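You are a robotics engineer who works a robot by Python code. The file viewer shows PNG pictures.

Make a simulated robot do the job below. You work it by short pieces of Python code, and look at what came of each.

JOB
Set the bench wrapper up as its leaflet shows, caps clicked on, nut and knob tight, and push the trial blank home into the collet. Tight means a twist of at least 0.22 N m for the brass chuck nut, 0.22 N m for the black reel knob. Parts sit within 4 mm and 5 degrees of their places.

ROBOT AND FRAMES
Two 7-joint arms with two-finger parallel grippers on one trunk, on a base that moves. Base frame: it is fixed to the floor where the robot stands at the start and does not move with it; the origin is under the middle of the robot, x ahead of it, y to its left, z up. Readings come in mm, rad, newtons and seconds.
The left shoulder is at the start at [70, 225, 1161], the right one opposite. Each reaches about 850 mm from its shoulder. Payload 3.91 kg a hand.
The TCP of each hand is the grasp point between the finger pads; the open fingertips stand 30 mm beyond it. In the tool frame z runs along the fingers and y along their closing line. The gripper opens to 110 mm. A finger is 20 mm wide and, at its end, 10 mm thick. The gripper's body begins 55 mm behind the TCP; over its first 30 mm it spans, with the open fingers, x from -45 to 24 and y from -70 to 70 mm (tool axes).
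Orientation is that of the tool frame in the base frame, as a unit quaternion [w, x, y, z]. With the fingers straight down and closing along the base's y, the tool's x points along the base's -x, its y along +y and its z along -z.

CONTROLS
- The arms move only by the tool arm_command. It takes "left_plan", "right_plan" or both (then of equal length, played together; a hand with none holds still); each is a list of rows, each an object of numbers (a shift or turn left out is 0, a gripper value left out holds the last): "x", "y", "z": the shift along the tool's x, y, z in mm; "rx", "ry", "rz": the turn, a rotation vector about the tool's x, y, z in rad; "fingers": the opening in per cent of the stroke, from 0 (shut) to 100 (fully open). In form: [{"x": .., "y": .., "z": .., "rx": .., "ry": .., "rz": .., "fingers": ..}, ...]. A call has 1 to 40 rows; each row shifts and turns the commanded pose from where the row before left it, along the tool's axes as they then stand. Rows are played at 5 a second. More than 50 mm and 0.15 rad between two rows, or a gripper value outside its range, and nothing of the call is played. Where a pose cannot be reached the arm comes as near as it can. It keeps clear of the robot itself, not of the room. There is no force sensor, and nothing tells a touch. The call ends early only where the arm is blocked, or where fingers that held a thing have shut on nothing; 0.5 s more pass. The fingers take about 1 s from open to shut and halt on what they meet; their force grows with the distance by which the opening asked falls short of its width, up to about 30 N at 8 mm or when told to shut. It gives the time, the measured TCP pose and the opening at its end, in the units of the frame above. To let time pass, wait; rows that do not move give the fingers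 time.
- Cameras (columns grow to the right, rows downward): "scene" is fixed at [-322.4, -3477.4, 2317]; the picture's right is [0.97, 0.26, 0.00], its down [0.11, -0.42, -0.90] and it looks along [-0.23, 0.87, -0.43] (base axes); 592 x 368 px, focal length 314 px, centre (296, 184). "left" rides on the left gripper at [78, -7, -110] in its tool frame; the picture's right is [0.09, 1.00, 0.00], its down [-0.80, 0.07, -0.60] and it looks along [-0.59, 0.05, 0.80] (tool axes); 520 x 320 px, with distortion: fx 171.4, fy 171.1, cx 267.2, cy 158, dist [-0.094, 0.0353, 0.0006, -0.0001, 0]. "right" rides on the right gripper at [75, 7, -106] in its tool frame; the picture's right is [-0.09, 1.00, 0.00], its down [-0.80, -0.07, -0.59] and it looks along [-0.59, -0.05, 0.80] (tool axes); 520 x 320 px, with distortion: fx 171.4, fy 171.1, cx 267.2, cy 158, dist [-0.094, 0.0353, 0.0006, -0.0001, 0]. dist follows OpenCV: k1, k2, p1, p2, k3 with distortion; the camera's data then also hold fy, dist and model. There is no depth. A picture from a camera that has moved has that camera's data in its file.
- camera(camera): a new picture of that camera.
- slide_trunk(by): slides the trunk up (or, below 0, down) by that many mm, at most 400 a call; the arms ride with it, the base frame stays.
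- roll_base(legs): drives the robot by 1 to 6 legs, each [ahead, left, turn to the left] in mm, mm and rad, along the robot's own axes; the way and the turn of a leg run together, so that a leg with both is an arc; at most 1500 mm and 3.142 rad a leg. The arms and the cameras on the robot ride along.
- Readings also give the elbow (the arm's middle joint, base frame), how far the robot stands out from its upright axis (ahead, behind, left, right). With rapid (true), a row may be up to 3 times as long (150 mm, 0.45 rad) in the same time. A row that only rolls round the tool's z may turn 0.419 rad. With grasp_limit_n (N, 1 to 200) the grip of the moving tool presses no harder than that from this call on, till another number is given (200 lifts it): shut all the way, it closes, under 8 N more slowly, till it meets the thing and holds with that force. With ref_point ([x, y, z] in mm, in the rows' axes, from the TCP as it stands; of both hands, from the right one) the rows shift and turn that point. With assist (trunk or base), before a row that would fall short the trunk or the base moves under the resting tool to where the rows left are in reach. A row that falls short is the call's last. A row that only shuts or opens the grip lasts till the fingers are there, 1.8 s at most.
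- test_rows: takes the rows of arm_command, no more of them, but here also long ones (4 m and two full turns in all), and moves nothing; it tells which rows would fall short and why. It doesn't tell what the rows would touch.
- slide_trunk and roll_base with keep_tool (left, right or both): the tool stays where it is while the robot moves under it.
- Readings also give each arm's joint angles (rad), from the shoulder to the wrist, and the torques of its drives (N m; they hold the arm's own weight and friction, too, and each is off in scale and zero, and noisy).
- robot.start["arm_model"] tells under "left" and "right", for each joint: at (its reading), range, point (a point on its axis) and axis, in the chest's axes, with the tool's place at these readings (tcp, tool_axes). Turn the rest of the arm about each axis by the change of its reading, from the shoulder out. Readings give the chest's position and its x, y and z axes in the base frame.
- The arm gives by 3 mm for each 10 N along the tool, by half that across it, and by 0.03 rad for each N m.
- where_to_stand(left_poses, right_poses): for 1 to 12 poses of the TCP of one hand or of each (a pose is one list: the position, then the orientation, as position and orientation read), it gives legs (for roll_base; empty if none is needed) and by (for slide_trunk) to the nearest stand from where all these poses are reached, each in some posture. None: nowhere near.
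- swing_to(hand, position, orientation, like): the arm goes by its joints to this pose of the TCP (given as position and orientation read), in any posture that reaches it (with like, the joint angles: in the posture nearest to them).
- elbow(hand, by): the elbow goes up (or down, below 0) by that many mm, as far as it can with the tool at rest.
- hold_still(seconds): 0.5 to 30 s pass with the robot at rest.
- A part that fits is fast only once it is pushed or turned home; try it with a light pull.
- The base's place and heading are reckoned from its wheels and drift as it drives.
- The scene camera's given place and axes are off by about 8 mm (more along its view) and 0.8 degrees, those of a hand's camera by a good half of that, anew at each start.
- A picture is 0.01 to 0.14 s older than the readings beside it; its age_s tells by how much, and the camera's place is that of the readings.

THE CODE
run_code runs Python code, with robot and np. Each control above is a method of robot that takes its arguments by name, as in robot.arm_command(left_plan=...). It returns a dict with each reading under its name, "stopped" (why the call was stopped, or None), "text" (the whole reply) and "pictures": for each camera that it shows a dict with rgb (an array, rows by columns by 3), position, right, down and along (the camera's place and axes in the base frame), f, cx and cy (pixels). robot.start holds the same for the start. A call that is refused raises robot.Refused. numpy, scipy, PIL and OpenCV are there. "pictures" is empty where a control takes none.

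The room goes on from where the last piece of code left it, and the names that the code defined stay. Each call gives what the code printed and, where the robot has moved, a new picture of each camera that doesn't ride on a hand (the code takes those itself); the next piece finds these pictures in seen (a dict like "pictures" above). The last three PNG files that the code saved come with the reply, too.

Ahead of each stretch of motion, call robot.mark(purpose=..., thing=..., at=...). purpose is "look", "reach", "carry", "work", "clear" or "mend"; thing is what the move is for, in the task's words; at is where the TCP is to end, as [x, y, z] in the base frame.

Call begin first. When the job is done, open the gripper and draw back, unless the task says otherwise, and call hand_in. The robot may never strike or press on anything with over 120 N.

Request:
begin()

```text
The code runs in /workdir/runs/start0.
time_s: 0.0
left_position: [437.6, -77.1, 1198.2]
left_orientation: [0.0, 0.0, 1.0, -0.001]
left_opening: 109.8
left_joint angles: [2.81, -0.176, -2.288, 1.391, -0.679, 1.351, -2.951]
left_joint torques: [11.67, 7.8, 0.2, -6.58, -0.02, -0.01, -0.03]
left_elbow: [177.0, 157.4, 1434.1]
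right_position: [421.2, -470.3, 1172.7]
right_orientation: [0.0, 0.0, 1.0, 0.001]
right_opening: 110.2
right_joint angles: [-0.152, 2.559, 0.037, 1.48, -1.464, 0.984, 1.642]
right_joint torques: [8.1, 7.83, 4.82, -4.38, -0.16, -0.21, -0.01]
right_elbow: [125.5, -392.4, 1404.6]
trunk travel left (down, up): [-656.0, 284.0]
robot x, y, heading: [-2.2, 1.2, -0.0]
stands out: [482.0, 265.0, 286.0, 541.0]
chest position: [3.7, -2.8, 1161.0]
chest axes: [[1.0, 0.0, -0.0033], [0.0, 1.0, 0.0022], [0.0033, -0.0022, 1.0]]
at 0 s; pictures: scene
```

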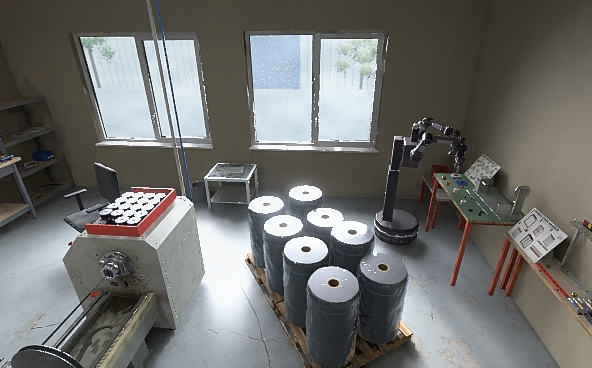

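```python
from PIL import Image
import cv2, json
def save(p,name,s=2,box=None):
    im=Image.fromarray(p['rgb'])
    if box: im=im.crop(box)
    im=im.resize((int(im.width*s),int(im.height*s)),Image.LANCZOS); im.save(name)
print(robot.start.keys())
print(robot.start['arm_model'])
L=robot.camera(camera='left'); R=robot.camera(camera='right')
print(L['text'])
print({k:v for k,v in L['pictures']['left'].items() if k!='rgb'})
save(L['pictures']['left'],'l.png',3); save(R['pictures']['right'],'r.png',3)
save(robot.start['pictures']['scene'],'s.png',6,(360,100,592,300))
```

```text
dict_keys(['stopped', 'text', 'time_s', 'left_position', 'left_orientation', 'left_opening', 'left_joint angles', 'left_joint torques', 'left_elbow', 'right_position', 'right_orientation', 'right_opening', 'right_joint angles', 'right_joint torques', 'right_elbow', 'trunk travel left (down, up)', 'robot x, y, heading', 'stands out', 'chest position', 'chest axes', 'pictures', 'arm_model'])
{'left': {'at': [2.80963, -0.1761, -2.28882, 1.39138, -0.67911, 1.35054, -2.95118], 'range': [[-1.15192, 2.96706], [-0.40143, 2.56563], [-2.56563, 2.56563], [0.03491, 2.51327], [-1.46608, 1.46608], [-2.00713, 2.00713], [-3.00197, 3.00197]], 'point': [[66.2, 157.5, 0.1], [66.2, 227.5, -0.1], [94.8, 211.9, 83.8], [173.2, 160.7, 272.9], [356.2, -57.0, 245.7], [428.1, -70.9, 229.7], [428.4, -71.1, 174.7]], 'axis': [[0.0, -1.0, 0.0022], [-0.9464, 0.0007, 0.3229], [-0.3179, 0.1732, -0.9322], [0.75, 0.6474, -0.1354], [-0.2092, 0.038, -0.9771], [0.1895, 0.9819, -0.0024], [-0.0055, 0.0035, 1.0]], 'slides': [False, False, False, False, False, False, False], 'tcp': [429.2, -71.6, 39.7], 'tool_axes': [[-1.0, 0.0002, -0.0055], [0.0002, 1.0, -0.0035], [0.0055, -0.0035, -1.0]]}, 'right': {'at': [-0.15254, 2.5583, 0.03735, 1.48021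, -1.46363, 0.98419, 1.64218], 'range': [[-1.15192, 2.96706], [-0.40143, 2.56563], [-2.56563, 2.56563], [0.03491, 2.51327], [-1.46608, 1.46608], [-2.00713, 2.00713], [-3.00197, 3.00197]], 'point': [[66.2, -152.5, 0.7], [66.2, -222.5, 0.9], [77.4, -271.9, 75.3], [123.2, -386.6, 246.3], [408.5, -402.9, 247.9], [413.1, -465.4, 206.6], [413.5, -465.5, 151.6]], 'axis': [[0.0, -1.0, 0.0022], [-0.9889, 0.0003, 0.1486], [0.124, -0.5491, 0.8265], [0.0448, 0.8352, 0.5481], [0.0339, -0.5496, 0.8347], [0.9975, 0.0706, 0.0059], [0.0061, -0.003, -1.0]], 'slides': [False, False, False, False, False, False, False], 'tcp': [414.3, -465.9, 16.6], 'tool_axes': [[-1.0, 0.0007, -0.0061], [0.0007, 1.0, -0.003], [0.0061, -0.003, -1.0]]}}
taken
{'position': array([ 358.9,  -84.1, 1306.5]), 'right': array([-0.088 ,  0.9961,  0.0016]), 'down': array([0.8018, 0.0698, 0.5934]), 'along': array([ 0.5911,  0.0535, -0.8049]), 'f': 171.4, 'cx': 267.2, 'cy': 158.0, 'fy': 171.1, 'dist': array([-0.094 ,  0.0353,  0.0006, -0.0001,  0.    ]), 'model': 'radial', 'age_s': 0.026}
at 0 s; pictures: l.png, r.png, s.png
```

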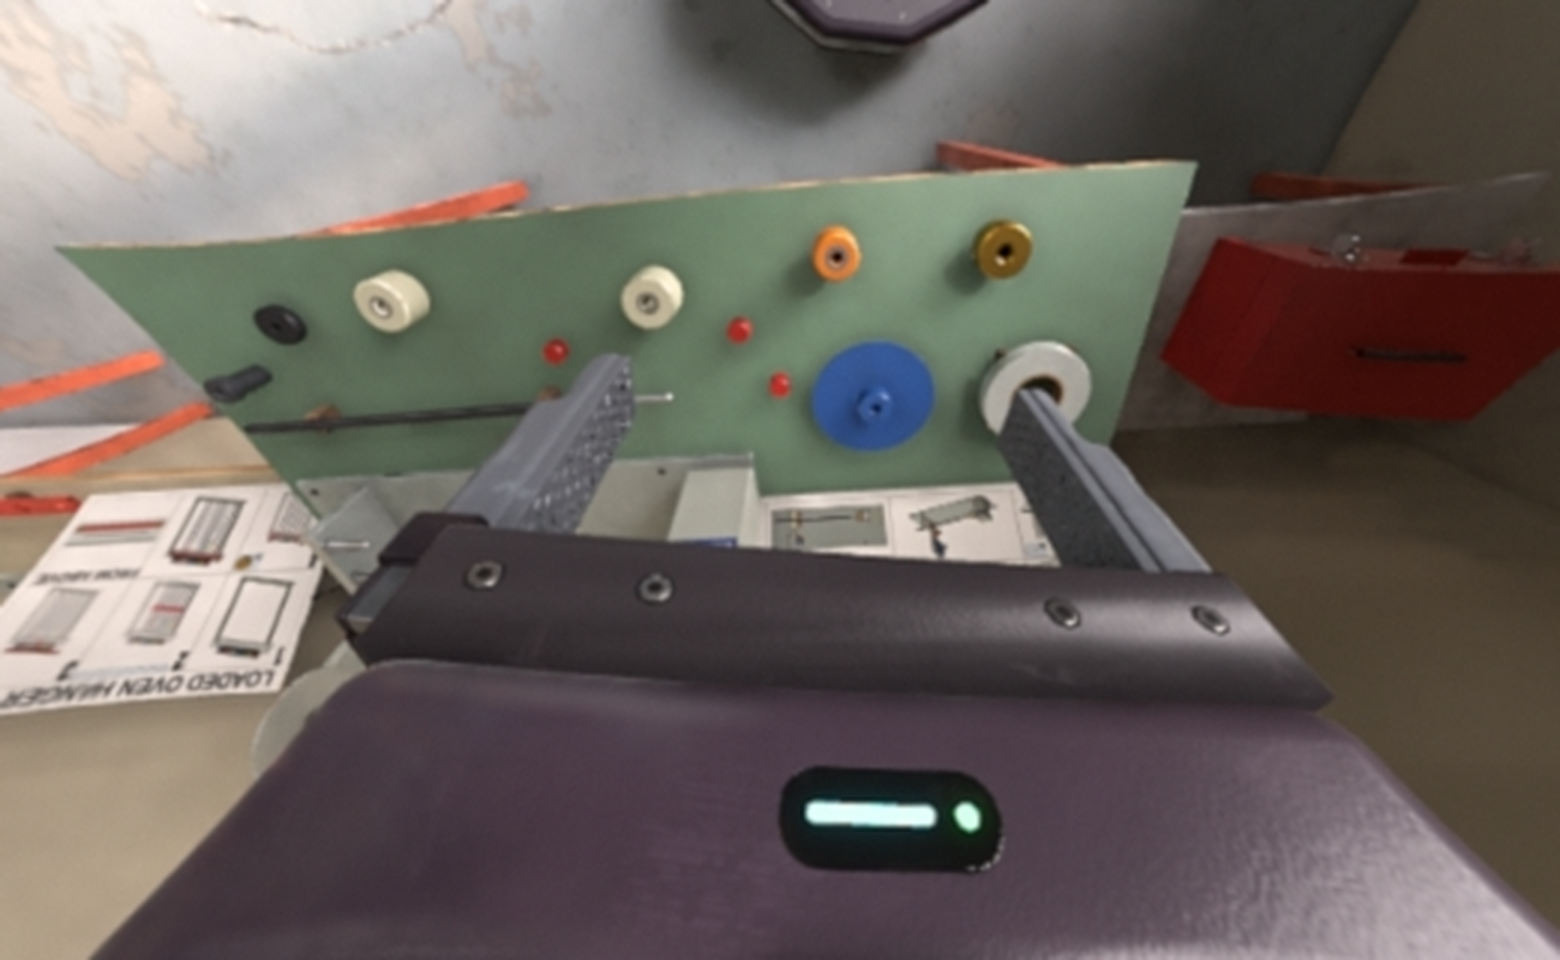

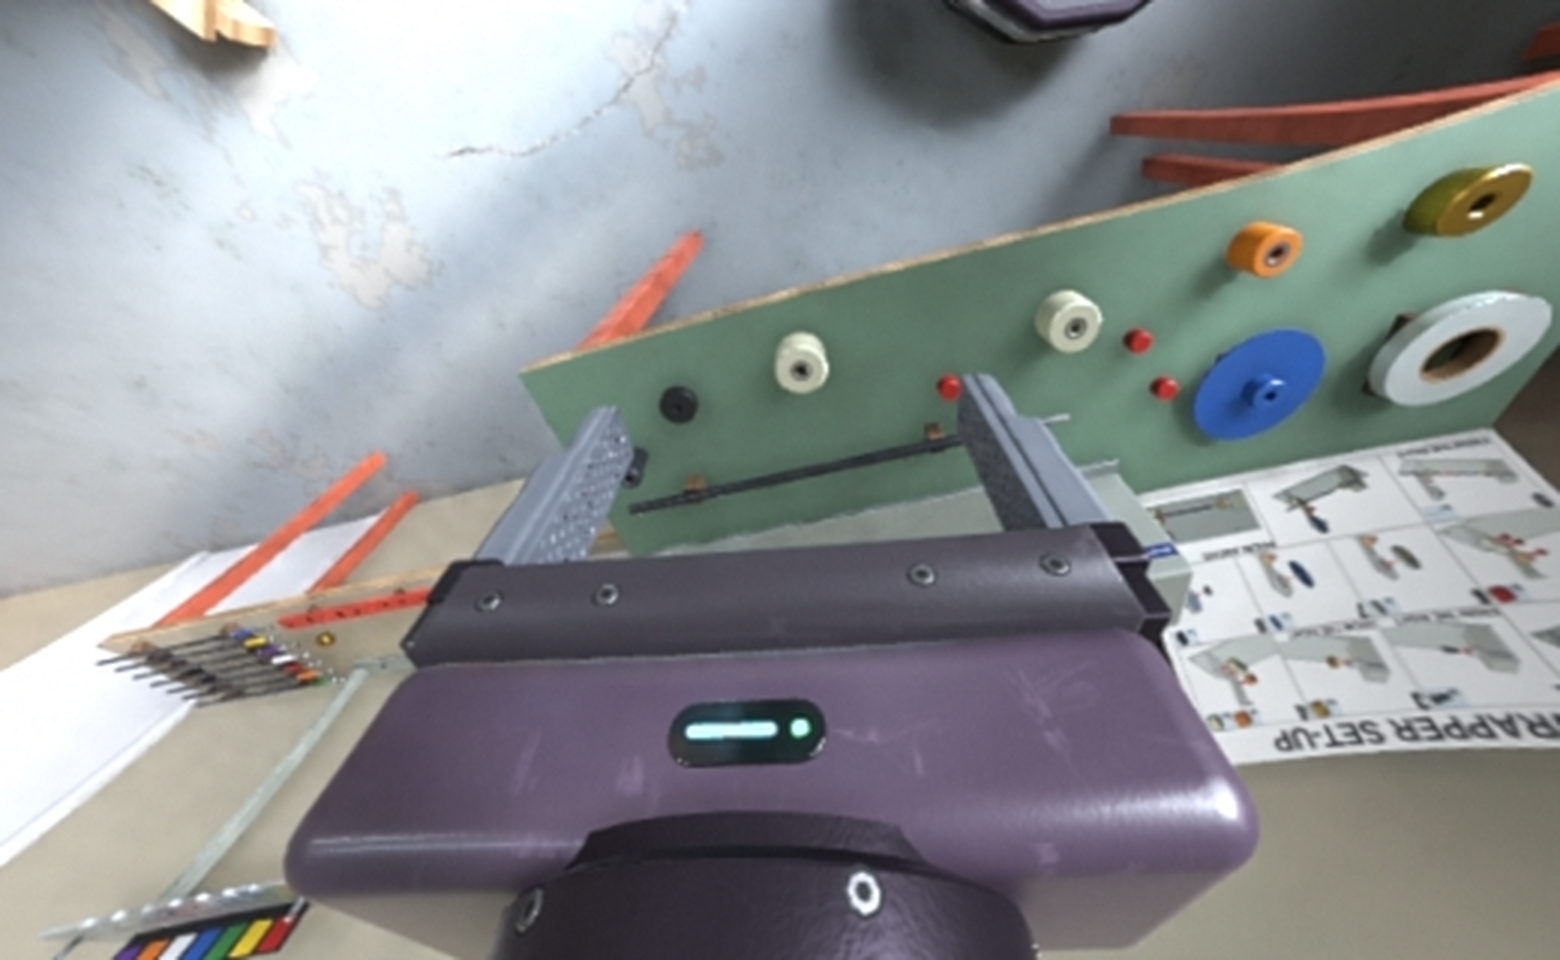

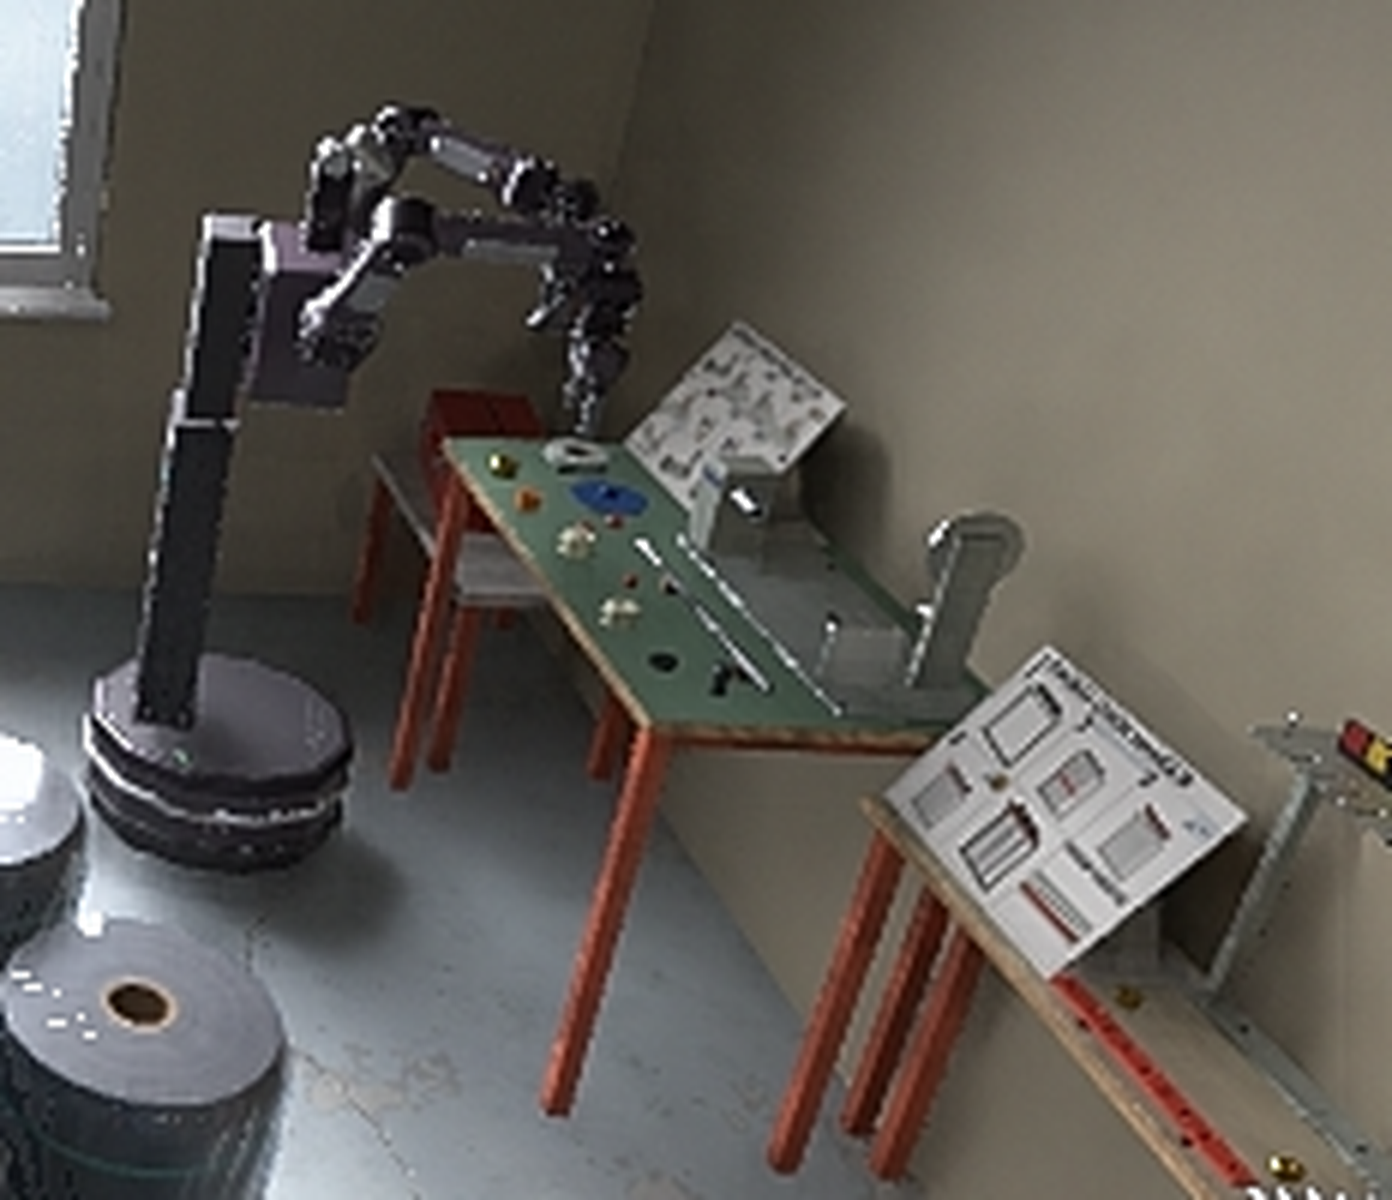

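```python
from scipy.spatial.transform import Rotation as Rot
np.set_printoptions(precision=3,suppress=True,linewidth=150)
def K(p): return np.array([[p['f'],0,p['cx']],[0,p.get('fy',p['f']),p['cy']],[0,0,1.]])
def D(p): return np.array(p.get('dist',np.zeros(5)),float)
def Rc(p): return np.array([p['right'],p['down'],p['along']],float).T
def ray(p,u,v):
    n=cv2.undistortPointsIter(np.array([[[u,v]]],float),K(p),D(p),None,None,(3,100,1e-9))[0,0]
    d=Rc(p)@np.array([n[0],n[1],1]); return np.array(p['position'],float),d/np.linalg.norm(d)
def proj(p,X):
    X=np.atleast_2d(np.array(X,float)); c=(X-p['position'])@Rc(p)
    return cv2.projectPoints(c,np.zeros(3),np.zeros(3),K(p),D(p))[0][:,0]
def tri(*obs):
    A=np.zeros((3,3));b=np.zeros(3);rs=[]
    for p,u,v in obs:
        o,d=ray(p,u,v);M=np.eye(3)-np.outer(d,d);A+=M;b+=M@o;rs.append((o,M))
    X=np.linalg.solve(A,b); return X,np.array([np.linalg.norm(M@(X-o)) for o,M in rs])
def onz(p,u,v,z):
    o,d=ray(p,u,v); return o+d*(z-o[2])/d[2]
L0=L['pictures']['left'];R0=R['pictures']['right'];S0=robot.start['pictures']['scene']
def q3(u,v,s=3): return ((u+.5)/s-.5,(v+.5)/s-.5)
pts={'white1':((381,306),(801,370)),'white2':((648,302),(1075,327)),'orange':((836,257),(1276,252)),'brass':((1005,251),(1484,205)),'blue':((876,407),(1270,395)),'cap1':((556,350),(948,386)),'cap2':((740,329),(1139,340)),'cap3':((780,385),(1165,388)),'knob':((277,325),(679,405)),'rodend':((247,429),(630,510)),'rodtip':((671,397),(1068,417)),'corner':((57,248),(522,372)),'rest1':((321,414),(695,486)),'tape':((1041,390),(1462,353)),'basecorner':((753,455),(1115,461))}
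for k,(a,b) in pts.items():
    print(k,*tri((L0,*q3(*a)),(R0,*q3(*b))))
```

```text
white1 [ 548.559 -482.127  826.77 ] [5.841 5.841]
white2 [ 531.849 -219.812  812.903] [5.14 5.14]
orange [476.885 -42.113 803.75 ] [4.804 4.804]
brass [458.619 120.315 792.674] [6.45 6.45]
blue [631.726  22.895 801.036] [2.563 2.563]
cap1 [ 598.597 -331.419  789.575] [4.227 4.227]
cap2 [ 563.39  -132.368  782.723] [4.602 4.602]
cap3 [623.831 -85.907 782.805] [3.162 3.162]
knob [ 581.051 -609.561  815.285] [5.609 5.609]
rodend [ 700.926 -691.111  833.237] [4.149 4.149]
rodtip [ 635.904 -203.88   808.698] [3.829 3.829]
corner [ 531.561 -764.108  806.484] [6.234 6.234]
rest1 [ 686.127 -615.193  815.126] [4.852 4.852]
tape [603.205 212.015 786.443] [6.028 6.028]
basecorner [ 724.648 -113.361  777.791] [2.436 2.436]
at 0 s; pictures: none, as the robot has not moved
```

```python
def qs(u,v): return (360+(u+.5)/6-.5,100+(v+.5)/6-.5)
print('leaf BL',onz(R0,*q3(1492,430),785),onz(S0,*qs(624,440),785),tri((R0,*q3(1492,430)),(S0,*qs(624,440))))
print('leaf bottom',onz(L0,*q3(762,497),785),onz(L0,*q3(1020,485),785))
print('table corners',onz(L0,*q3(57,248),780),onz(R0,*q3(522,372),780),onz(L0,*q3(1197,162),780),onz(S0,*qs(648,725),780),onz(S0,*qs(445,438),780))
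for z in (950,1000,1050,1100):
    print(z,'TL',onz(S0,*qs(738,322),z),'TR',onz(S0,*qs(846,407),z),'top via R',onz(R0,*q3(1250,765),z),onz(R0,*q3(1555,748),z))
print('post',tri((L0,*q3(325,543)),(S0,*qs(833,623))))
print('disc',tri((L0,*q3(290,740)),(S0,*qs(975,545))))
print('upright foot',onz(S0,*qs(930,685),790))
save(R0,'r.png',8,(370,130,520,270))
Image.open('r.png').rotate(180).save('r.png')
```

```text
leaf BL [715.489 316.242 785.   ] [751.675 461.634 785.   ] (array([660.315, 173.001, 886.478]), array([16.612, 16.612]))
leaf bottom [781.97  -98.957 785.   ] [733.357 233.721 785.   ]
table corners [ 533.87  -795.739  780.   ] [ 548.995 -783.426  780.   ] [357.864 279.85  780.   ] [ 563.669 -705.083  780.   ] [402.466 391.267 780.   ]
950 TL [1000.354  784.565  950.   ] TR [1075.27   316.801  950.   ] top via R [1196.515  146.101  950.   ] [1130.686  479.664  950.   ]
1000 TL [ 951.972  628.677 1000.   ] TR [1024.148  178.022 1000.   ] top via R [1066.937   53.148 1000.   ] [1011.148  335.832 1000.   ]
1050 TL [ 903.591  472.789 1050.   ] TR [ 973.027   39.244 1050.   ] top via R [ 937.358  -39.805 1050.   ] [ 891.611  192.    1050.   ]
1100 TL [ 855.209  316.902 1100.   ] TR [ 921.905  -99.534 1100.   ] top via R [ 807.78  -132.758 1100.   ] [ 772.074   48.167 1100.   ]
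post (array([ 801.939, -587.159,  919.537]), array([13.794, 13.794]))
disc (array([ 953.835, -586.809, 1067.534]), array([14.338, 14.338]))
upright foot [1011.671 -480.774  790.   ]
at 0 s; pictures: r.png
```

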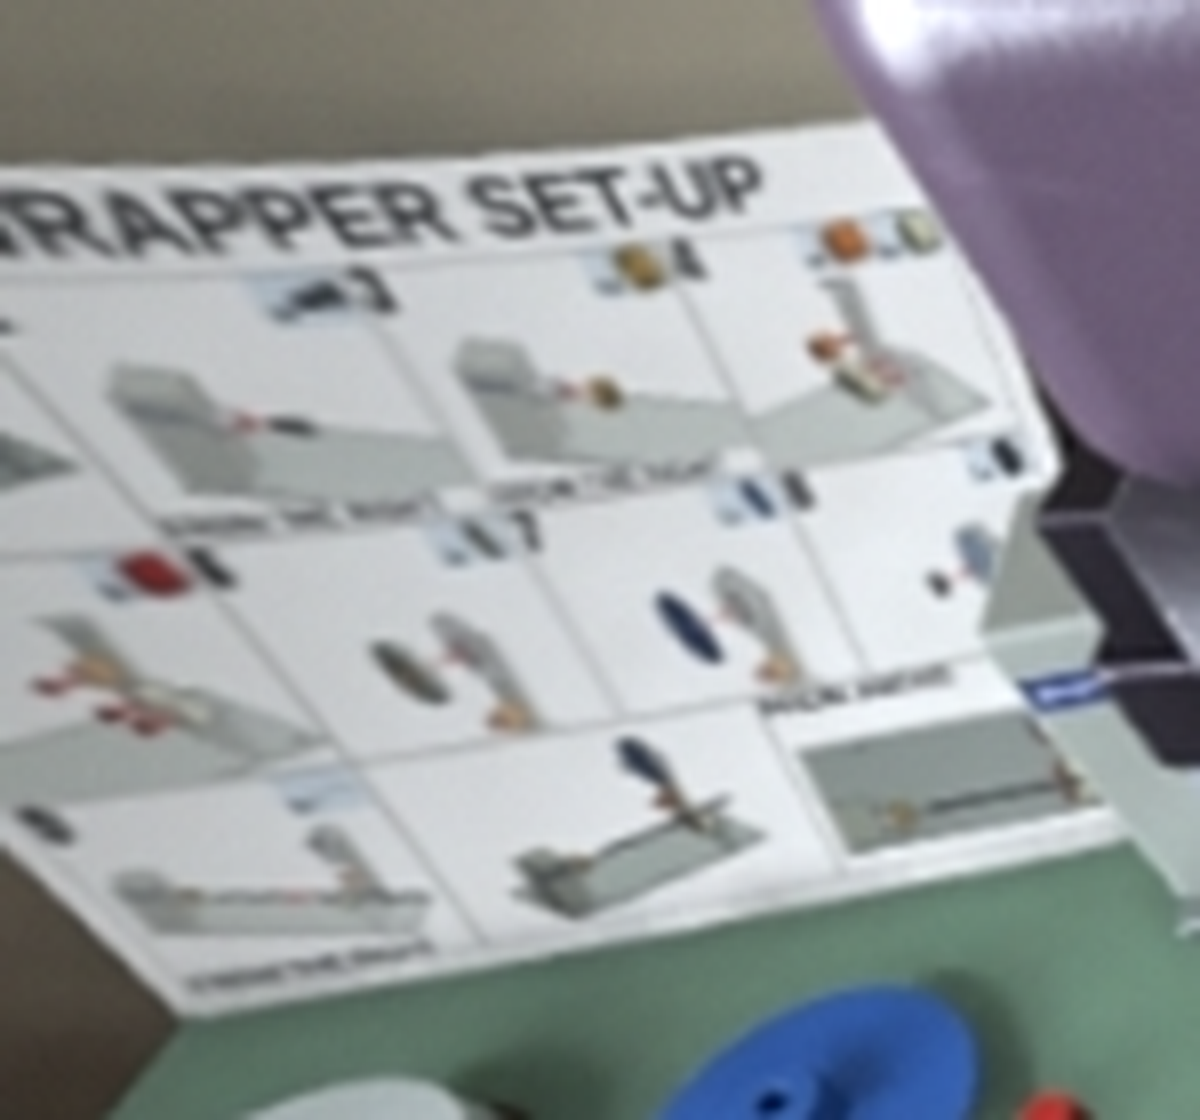

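```python
from scipy.spatial.transform import Slerp
ST=dict(robot.start)
def upd(r):
    for k,v in r.items():
        if k not in('pictures','text'): ST[k]=v
    if r.get('stopped'): print('STOPPED:',r['stopped'])
    return r
def q2R(q): return Rot.from_quat([q[1],q[2],q[3],q[0]]).as_matrix()
def R2q(M):
    q=Rot.from_matrix(M).as_quat(); return [float(q[3]),float(q[0]),float(q[1]),float(q[2])]
def pose(h): return np.array(ST[h+'_position'],float),q2R(ST[h+'_orientation'])
def unit(v): v=np.array(v,float); return v/np.linalg.norm(v)
def Rzx(z,x):
    z=unit(z);x=np.array(x,float);x=unit(x-z*(x@z));return np.array([x,np.cross(z,x),z]).T
def Rzy(z,y):
    z=unit(z);y=np.array(y,float);y=unit(y-z*(y@z));return np.array([np.cross(y,z),y,z]).T
def rot(ax,deg): return Rot.from_rotvec(unit(ax)*np.radians(deg)).as_matrix()
RD=np.diag([-1.,1,-1])
def ori(yaw,tilt,roll=0): # tilt: fingers lean ahead from straight down
    return rot([0,0,1],yaw)@rot([0,1,0],-tilt)@RD@rot([0,0,1],roll)
def dense(p0,R0_,wps,v=45,w=0.14):
    out=[];p,Rm=p0,R0_
    for wp in wps:
        p1=np.array(wp['p'],float) if wp.get('p') is not None else p
        R1=wp['R'] if wp.get('R') is not None else Rm
        rv=Rot.from_matrix(Rm.T@R1).as_rotvec()
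        n=max(1,int(np.ceil(max(np.linalg.norm(p1-p)/wp.get('v',v),np.linalg.norm(rv)/wp.get('w',w))-1e-6)),wp.get('n',1))
        for i in range(1,n+1):
            out.append((p+(p1-p)*i/n,Rm@Rot.from_rotvec(rv*i/n).as_matrix(),wp.get('f') if i==1 else None))
        p,Rm=p1,R1
    return out
def torows(p,Rm,seq):
    rows=[]
    for p1,R1,f in seq:
        d=Rm.T@(p1-p);rv=Rot.from_matrix(Rm.T@R1).as_rotvec()
        r={k:float(x) for k,x in zip(('x','y','z','rx','ry','rz'),list(d)+list(rv)) if abs(x)>1e-7}
        if f is not None: r['fingers']=float(np.clip(f/110*100,0,100))
        if not r: r={'x':0.0}
        rows.append(r);p,Rm=p1,R1
    return rows
CMD={h:pose(h) for h in('left','right')}
def mk(left=None,right=None):
    seqs={h:dense(*CMD[h],w) for h,w in(('left',left),('right',right)) if w}
    n=max(len(s) for s in seqs.values())
    for h,s in seqs.items():
        while len(s)<n: s.append((s[-1][0],s[-1][1],None))
    return seqs,{h+'_plan':torows(*CMD[h],s) for h,s in seqs.items()},n
def test(left=None,right=None):
    seqs,pl,n=mk(left,right)
    r=robot.test_rows(**pl); print(n,'rows:',r['text']); return r
def show(h):
    p,Rm=pose(h);print(h,'at',p,'err',p-CMD[h][0],'rot err',Rot.from_matrix(Rm@CMD[h][1].T).as_rotvec(),'open',ST[h+'_opening'],'\n   q',np.array(ST[h+'_joint angles']),'tau',np.array(ST[h+'_joint torques']),'elbow',ST[h+'_elbow'])
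def go(left=None,right=None,quiet=False,**kw):
    seqs,pl,n=mk(left,right)
    for i in range(0,n,40):
        r=upd(robot.arm_command(**{k:v[i:i+40] for k,v in pl.items()},**kw))
        if r['stopped']:
            print(r['text'])
            for h in seqs: CMD[h]=pose(h)
            break
        for h,s in seqs.items(): CMD[h]=s[min(i+39,n-1)][:2]
    if not quiet:
        for h in seqs: show(h)
    return r
PICS=[]
def snap(h,name=None,s=3,rot180=True):
    r=robot.camera(camera=h);p=r['pictures'][h];p['hand']=h
    if h!='scene': p['tp'],p['tR']=pose(h);p['open']=ST[h+'_opening'];p['q']=np.array(ST[h+'_joint angles'])
    p['base']=list(ST['robot x, y, heading'])
    PICS.append(p);print('pic',len(PICS)-1,h)
    save(p,name or h[0]+'.png',s)
    return p
for p,h in((L0,'left'),(R0,'right')):
    p['hand']=h;p['tp'],p['tR']=pose(h);p['open']=110;p['base']=list(ST['robot x, y, heading']);PICS.append(p)
lw=[dict(p=[735,55,1050],R=ori(9,38))]
rw=[dict(p=[700,-480,1090],R=ori(9,38))]
test(lw,rw)
print(robot.start['left_position'],robot.start['left_orientation'])
```

```text
8 rows: left hand would fall short: row 5, 6, 7, 8 (row 5: joint 3, 7 at its end (1 is at the shoulder); short by 21.0 mm and 0.035 rad; another posture of the arm reaches the last pose; with assist the robot looks for a place from which the rows are in reach)
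[437.6, -77.1, 1198.2] [0.0, 0.0, 1.0, -0.001]
at 0 s; pictures: scene
```

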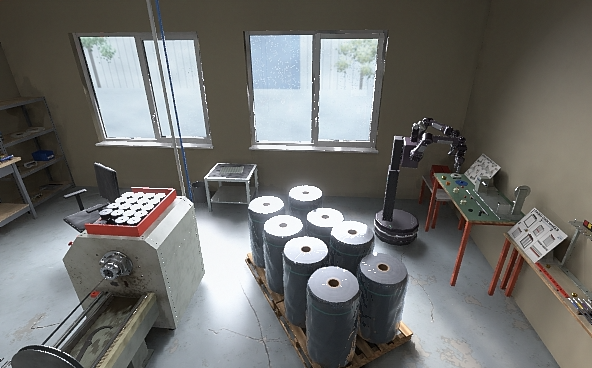

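```python
from scipy.optimize import least_squares
AM=robot.start['arm_model']
def rv2R(a,t):
    Kx=np.array([[0,-a[2],a[1]],[a[2],0,-a[0]],[-a[1],a[0],0]]);return np.eye(3)+np.sin(t)*Kx+(1-np.cos(t))*Kx@Kx
MD={h:dict(at=np.array(AM[h]['at']),rng=np.array(AM[h]['range']),pt=np.array(AM[h]['point']),ax=np.array([unit(a) for a in AM[h]['axis']]),tcp=np.array(AM[h]['tcp']),TR=np.array(AM[h]['tool_axes']).T) for h in AM}
def chest(): return np.array(ST['chest position'],float),np.array(ST['chest axes'],float).T
def fk(h,q,ch=None,full=False):
    m=MD[h];t,Rm=ch if ch is not None else chest();t=t.copy();Rm=Rm.copy();P=[];A=[]
    for i in range(7):
        P.append(t+Rm@m['pt'][i]);A.append(Rm@m['ax'][i])
        Ri=rv2R(m['ax'][i],q[i]-m['at'][i]);t=t+Rm@(m['pt'][i]-Ri@m['pt'][i]);Rm=Rm@Ri
    p=t+Rm@m['tcp'];Rt=Rm@m['TR']
    return (p,Rt,np.array(P),np.array(A)) if full else (p,Rt)
def jac(h,q,ch=None):
    p,Rt,P,A=fk(h,q,ch,True);return np.vstack([np.cross(A,p-P).T,A.T])
def ik(h,p,Rt,q0,ch=None,it=80,cen=0.15):
    m=MD[h];lo,hi=m['rng'].T;q=np.clip(np.array(q0,float),lo+.01,hi-.01);mid=(lo+hi)/2;hf=(hi-lo)/2
    for k in range(it):
        pp,RR,P,A=fk(h,q,ch,True);J=np.vstack([np.cross(A,pp-P).T/300,A.T])
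        e=np.r_[(p-pp)/300,Rot.from_matrix(Rt@RR.T).as_rotvec()]
        Jp=J.T@np.linalg.inv(J@J.T+1e-3*np.eye(6));dq=Jp@e
        if k<it-8 and cen: dq+=(np.eye(7)-Jp@J)@(-cen*((q-mid)/hf)**5)
        s=np.abs(dq).max()
        if s>0.3:dq*=0.3/s
        q=np.clip(q+dq,lo,hi)
    pp,RR=fk(h,q,ch);err=np.linalg.norm(p-pp)+300*np.linalg.norm(Rot.from_matrix(Rt@RR.T).as_rotvec())
    return q,err,np.minimum(q-lo,hi-q).min()
def iks(h,p,Rt,ch=None,n=14,pr=True):
    rg=np.random.default_rng(0);lo,hi=MD[h]['rng'].T;out=[]
    for i in range(n):
        q,e,mg=ik(h,np.array(p,float),Rt,lo+(hi-lo)*rg.uniform(.1,.9,7),ch)
        if e<2 and not any(np.abs(q-o[0]).max()<.35 for o in out): out.append((q,mg,fk(h,q,ch,True)[2][3]))
    out.sort(key=lambda o:-o[1])
    if pr:
        for o in out: print('  ',o[0],'margin %.2f'%o[1],'elbow',o[2].round())
    return out
for h in('left','right'): print(fk(h,ST[h+'_joint angles'])[0],pose(h)[0])
iks('left',lw[0]['p'],lw[0]['R']);print();iks('right',rw[0]['p'],rw[0]['R']);print()
iks('left',[460,120,830],ori(9,0));print();iks('right',[580,-620,830],ori(9,0));
```

```text
[ 432.785  -74.788 1199.444] [ 437.6  -77.1 1198.2]
[ 417.973 -468.866 1175.559] [ 421.2 -470.3 1172.7]
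   [ 1.077 -0.082 -0.407  1.101 -0.28  -1.556  0.806] margin 0.32 elbow [ 341.  192. 1036.]
   [ 1.082 -0.169 -0.494  1.039  0.637 -1.531  0.003] margin 0.23 elbow [ 338.  165. 1039.]
   [ 1.646  0.06  -1.247  0.734 -1.325 -0.657  2.214] margin 0.14 elbow [ 369.  224. 1190.]

   [ 1.219  0.23   0.413  0.986  0.686 -1.648 -1.277] margin 0.36 elbow [ 349. -301. 1078.]
   [ 1.907  0.872 -1.692  0.776 -1.17   0.207  1.386] margin 0.30 elbow [ 267. -442. 1228.]
   [-0.857  2.354  0.557  0.996 -0.648  0.591  1.898] margin 0.21 elbow [ 247. -430. 1292.]
   [ 1.7    0.836 -1.148  0.661 -1.33  -0.127  1.172] margin 0.14 elbow [ 282. -436. 1197.]
   [ 1.496  0.733 -0.437  0.573 -1.423 -0.659  0.936] margin 0.04 elbow [ 299. -420. 1162.]
   [ 1.753  0.174  1.233  0.572  1.423 -0.666 -2.334] margin 0.04 elbow [ 356. -296. 1221.]

   [ 1.605  0.557 -1.835  1.731 -1.323 -0.01   2.896] margin 0.11 elbow [ 335.  367. 1165.]

   [ 1.143  0.614  0.256  0.239 -0.006 -1.464 -0.81 ] margin 0.20 elbow [ 298. -402. 1078.]
at 0 s; pictures: none, as the robot has not moved
```

```python
pl=np.array([640,60,1110.]);Rl=ori(9,38)
sol=iks('left',pl,Rl,n=30)
q0=np.array(ST['left_joint angles'])
for s in sol[:4]:
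    print(s[0]);print(np.array([fk('left',q0+(s[0]-q0)*t)[0] for t in np.linspace(0,1,9)]).round())
```

```text
[ 0.952 -0.072 -0.413  1.555 -0.11  -1.895  0.644] margin 0.11 elbow [ 324.  195. 1003.]
   [ 1.036  0.03  -0.649  1.527  0.519 -1.916  0.225] margin 0.09 elbow [ 336.  222. 1022.]
   [ 2.086  0.24  -1.789  1.341 -1.381 -0.12   2.808] margin 0.09 elbow [ 330.  277. 1303.]
[ 0.952 -0.072 -0.413  1.555 -0.11  -1.895  0.644]
[[ 433.  -75. 1199.]
 [ 428. -179. 1140.]
 [ 396. -283. 1138.]
 [ 374. -354. 1198.]
 [ 398. -366. 1287.]
 [ 477. -309. 1351.]
 [ 577. -199. 1341.]
 [ 645.  -65. 1249.]
 [ 640.   60. 1110.]]
[ 1.036  0.03  -0.649  1.527  0.519 -1.916  0.225]
[[ 433.  -75. 1199.]
 [ 436. -181. 1148.]
 [ 410. -289. 1158.]
 [ 394. -357. 1231.]
 [ 425. -355. 1330.]
 [ 509. -279. 1389.]
 [ 605. -158. 1363.]
 [ 659.  -33. 1253.]
 [ 640.   60. 1110.]]
[ 2.086  0.24  -1.789  1.341 -1.381 -0.12   2.808]
[[ 433.  -75. 1199.]
 [ 462.  -82. 1187.]
 [ 491.  -83. 1176.]
 [ 521.  -77. 1167.]
 [ 550.  -63. 1157.]
 [ 577.  -42. 1147.]
 [ 602.  -14. 1136.]
 [ 623.   20. 1123.]
 [ 640.   60. 1110.]]
at 0 s; pictures: none, as the robot has not moved
```

```python
def swing(h,p,Rm,like=None):
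    kw=dict(hand=h,position=[float(x) for x in p],orientation=R2q(Rm))
    if like is not None: kw['like']=[float(x) for x in like]
    r=upd(robot.swing_to(**kw))
    CMD[h]=(np.array(p,float),Rm) if not r['stopped'] else pose(h)
    show(h);return r
def mark(purpose,thing,at): robot.mark(purpose=purpose,thing=thing,at=[float(x) for x in at])
pl=np.array([715,60,1060.]);Rl=ori(9,38)
ql,e,mg=ik('left',pl,Rl,sol[2][0]);print(ql,e,mg)
mark('look','leaflet',pl)
swing('left',pl,Rl,ql)
p=snap('left');Image.open('l.png').rotate(180).save('l.png')
```

```text
[ 1.748  0.131 -1.458  0.905 -1.363 -0.469  2.414] 8.517956858141701e-13 0.10264773836437247
left at [ 714.7   59.1 1059.9] err [-0.3 -0.9 -0.1] rot err [ 0.002 -0.    -0.004] open 109.8 
   q [ 1.733  0.147 -1.417  0.934 -1.388 -0.506  2.417] tau [21.45  0.44  6.    1.57  0.67 -0.46 -0.02] elbow [367.7, 246.8, 1213.0]
pic 2 left
at 7 s; pictures: scene, l.png
```

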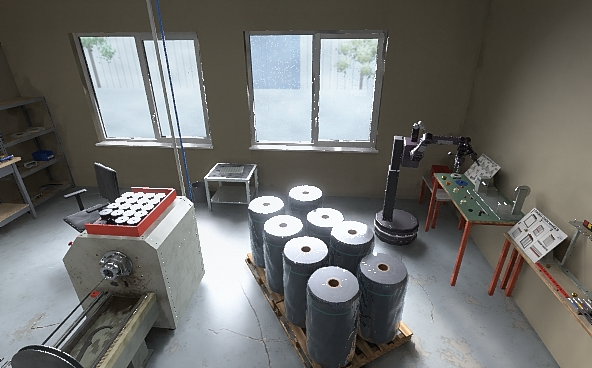

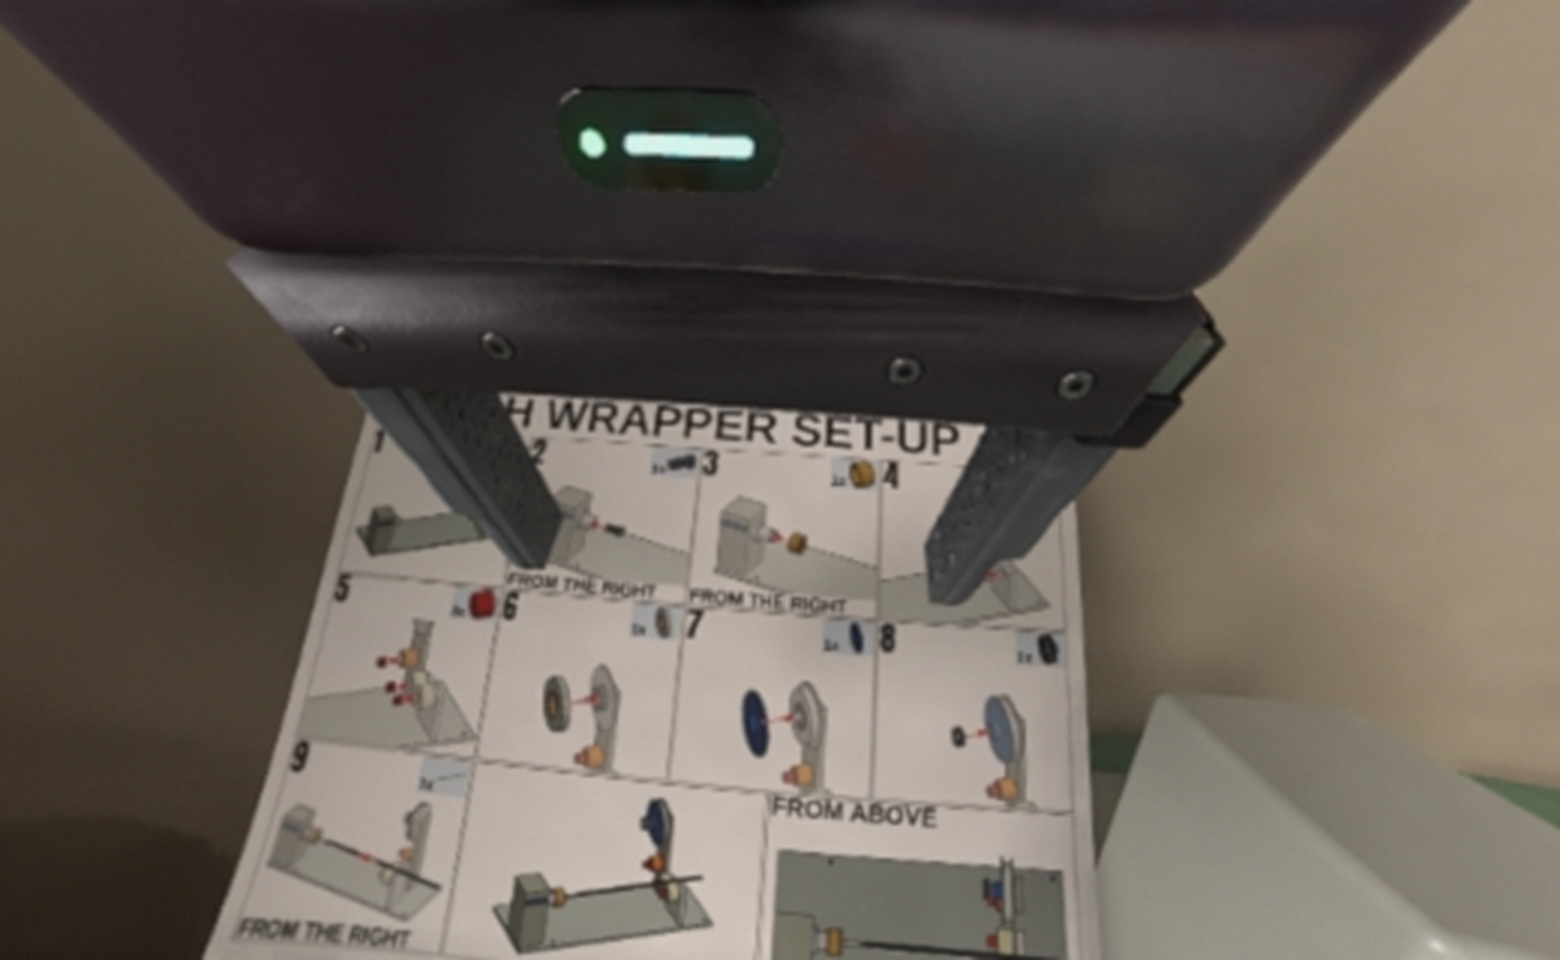

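```python
def snap(h,n=4,name=None,s=3,r180=False):
    ims=[]
    for i in range(n):
        r=robot.camera(camera=h);p=r['pictures'][h];ims.append(p['rgb'].astype(float))
    p=dict(p);p['rgb']=np.mean(ims,0).round().astype(np.uint8);p['hand']=h
    if h!='scene': p['tp'],p['tR']=pose(h);p['open']=ST[h+'_opening'];p['q']=np.array(ST[h+'_joint angles'])
    p['base']=list(ST['robot x, y, heading'])
    PICS.append(p);print('pic',len(PICS)-1,h)
    nm=name or h[0]+'.png'
    if s:
        save(p,nm,s)
        if r180: Image.open(nm).rotate(180).save(nm)
    return p
def zoom(p,box,name,s=8,r180=False,gain=1.0,sharp=0):
    a=p['rgb'][box[1]:box[3],box[0]:box[2]].astype(np.float32)
    a=cv2.resize(a,None,fx=s,fy=s,interpolation=cv2.INTER_CUBIC)
    if sharp: a=a+sharp*(a-cv2.GaussianBlur(a,(0,0),s*1.0))
    a=np.clip(a*gain,0,255).astype(np.uint8)
    if r180:a=a[::-1,::-1]
    Image.fromarray(a).save(name)
p=snap('left',8,s=0)
zoom(p,(150,0,305,175),'a.png',8,True,1.4,1.0);zoom(p,(270,0,450,175),'b.png',8,True,1.4,1.0)
```

```text
pic 3 left
at 7 s; pictures: a.png, b.png
```

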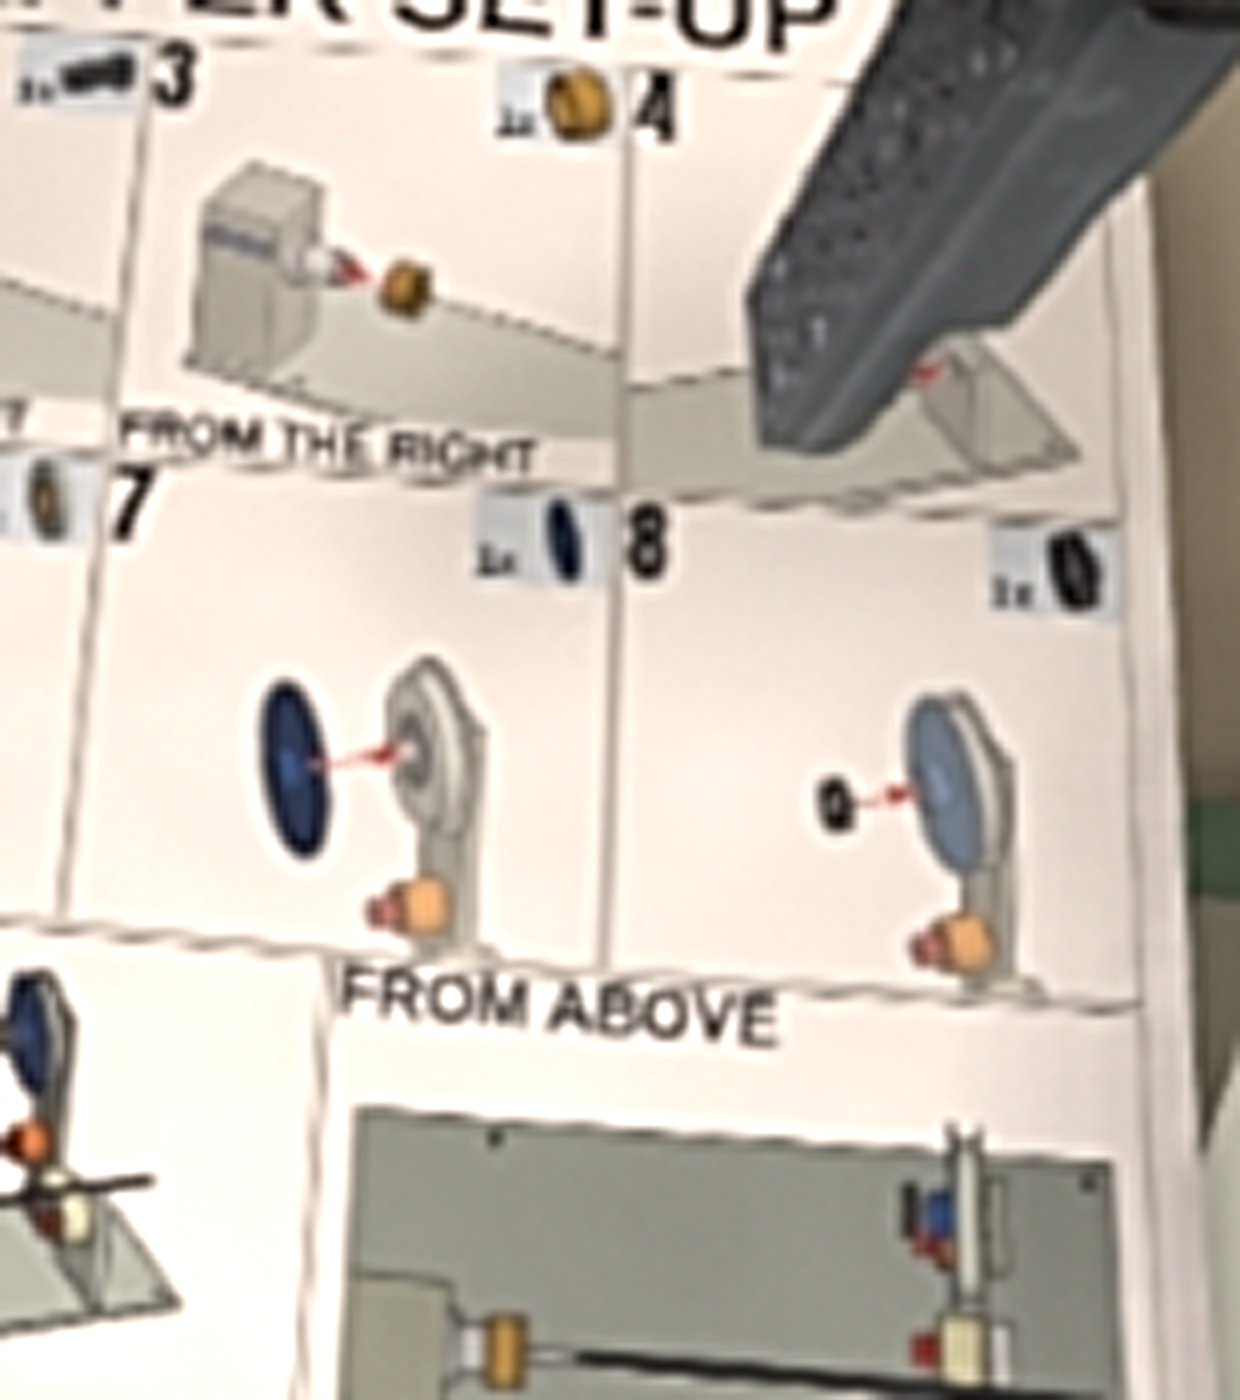

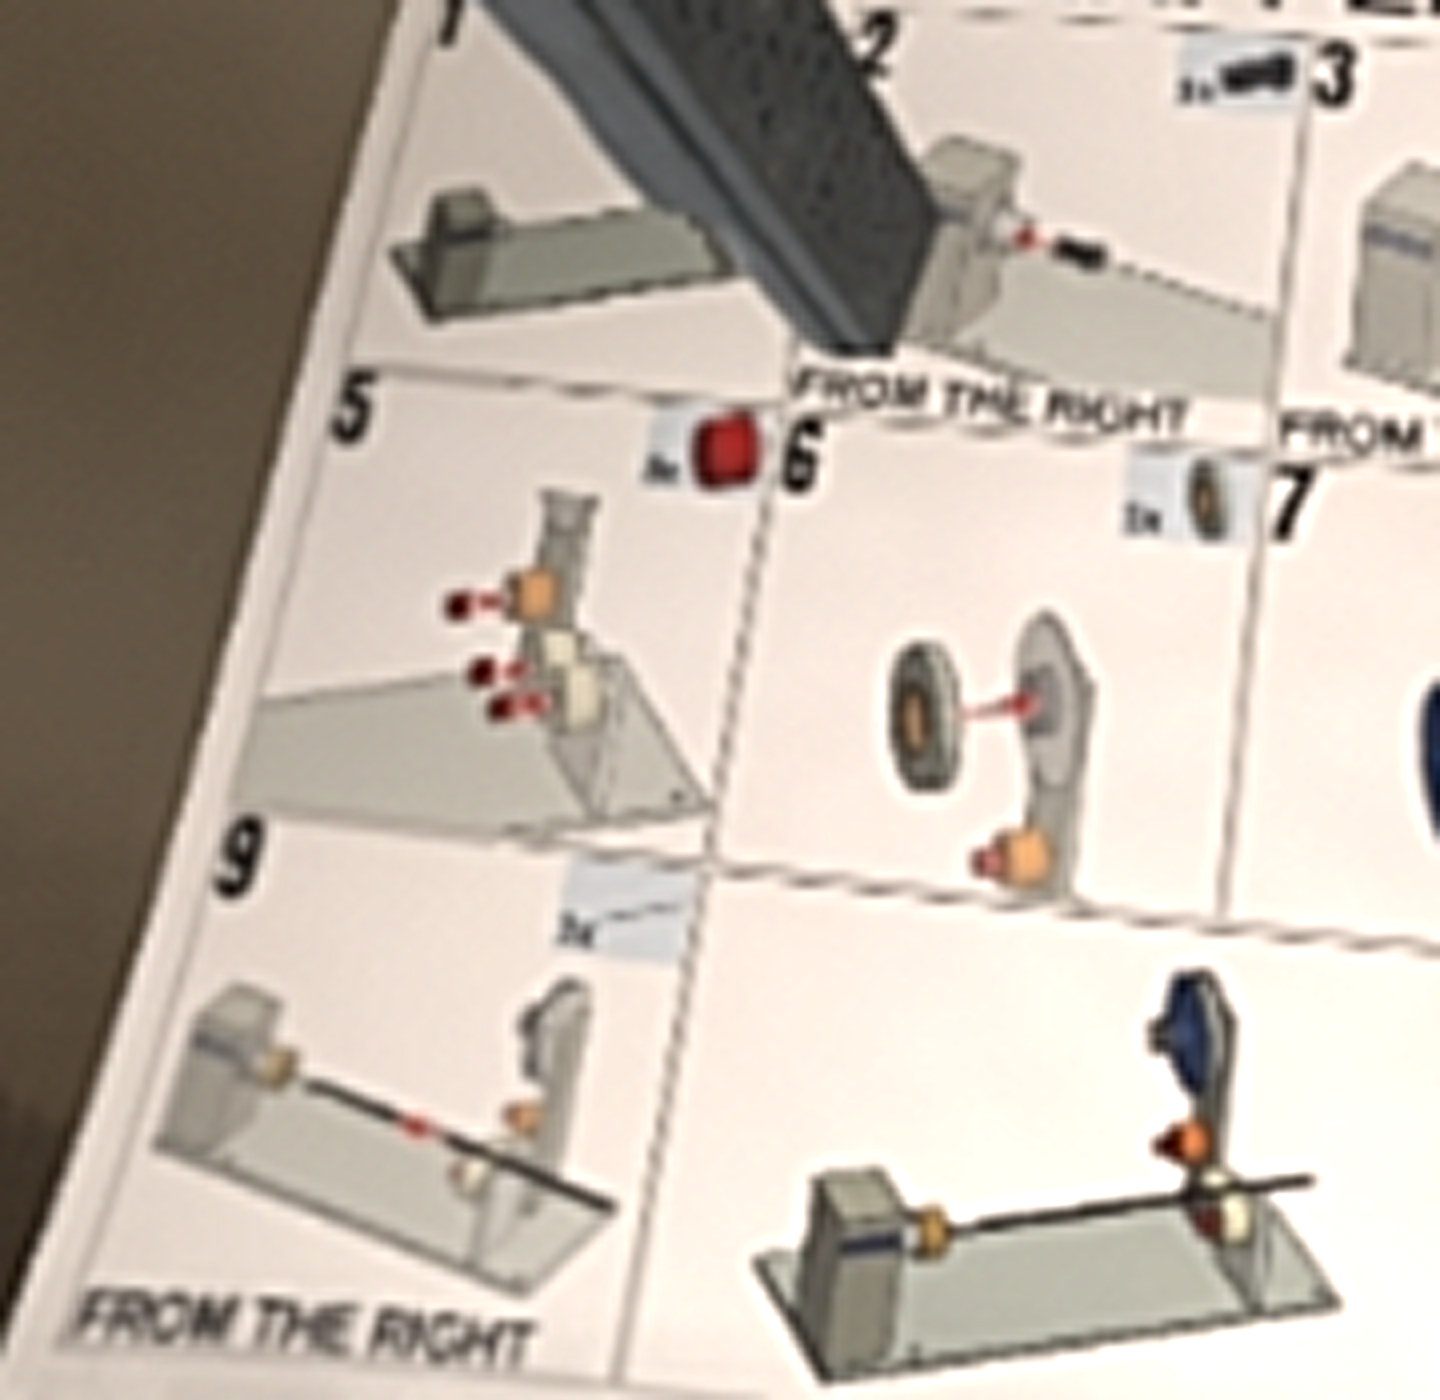

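```python
rw=[dict(p=[650,-470,1130],R=ori(9,38))]
test(right=rw)
mark('look','bench wrapper',rw[-1]['p'])
go(right=rw)
p=snap('right',6,r180=True)
```

```text
6 rows: every row is in reach
right at [ 649.9 -470.7 1128.1] err [-0.1 -0.7 -1.9] rot err [-0.     0.008  0.002] open 110.2 
   q [-0.538  2.279  0.403  1.274 -0.721  0.548  1.929] tau [12.37  7.75  7.27 -3.57  1.53 -0.38  0.05] elbow [185.5, -448.8, 1324.2]
pic 4 right
at 9 s; pictures: scene, r.png
```

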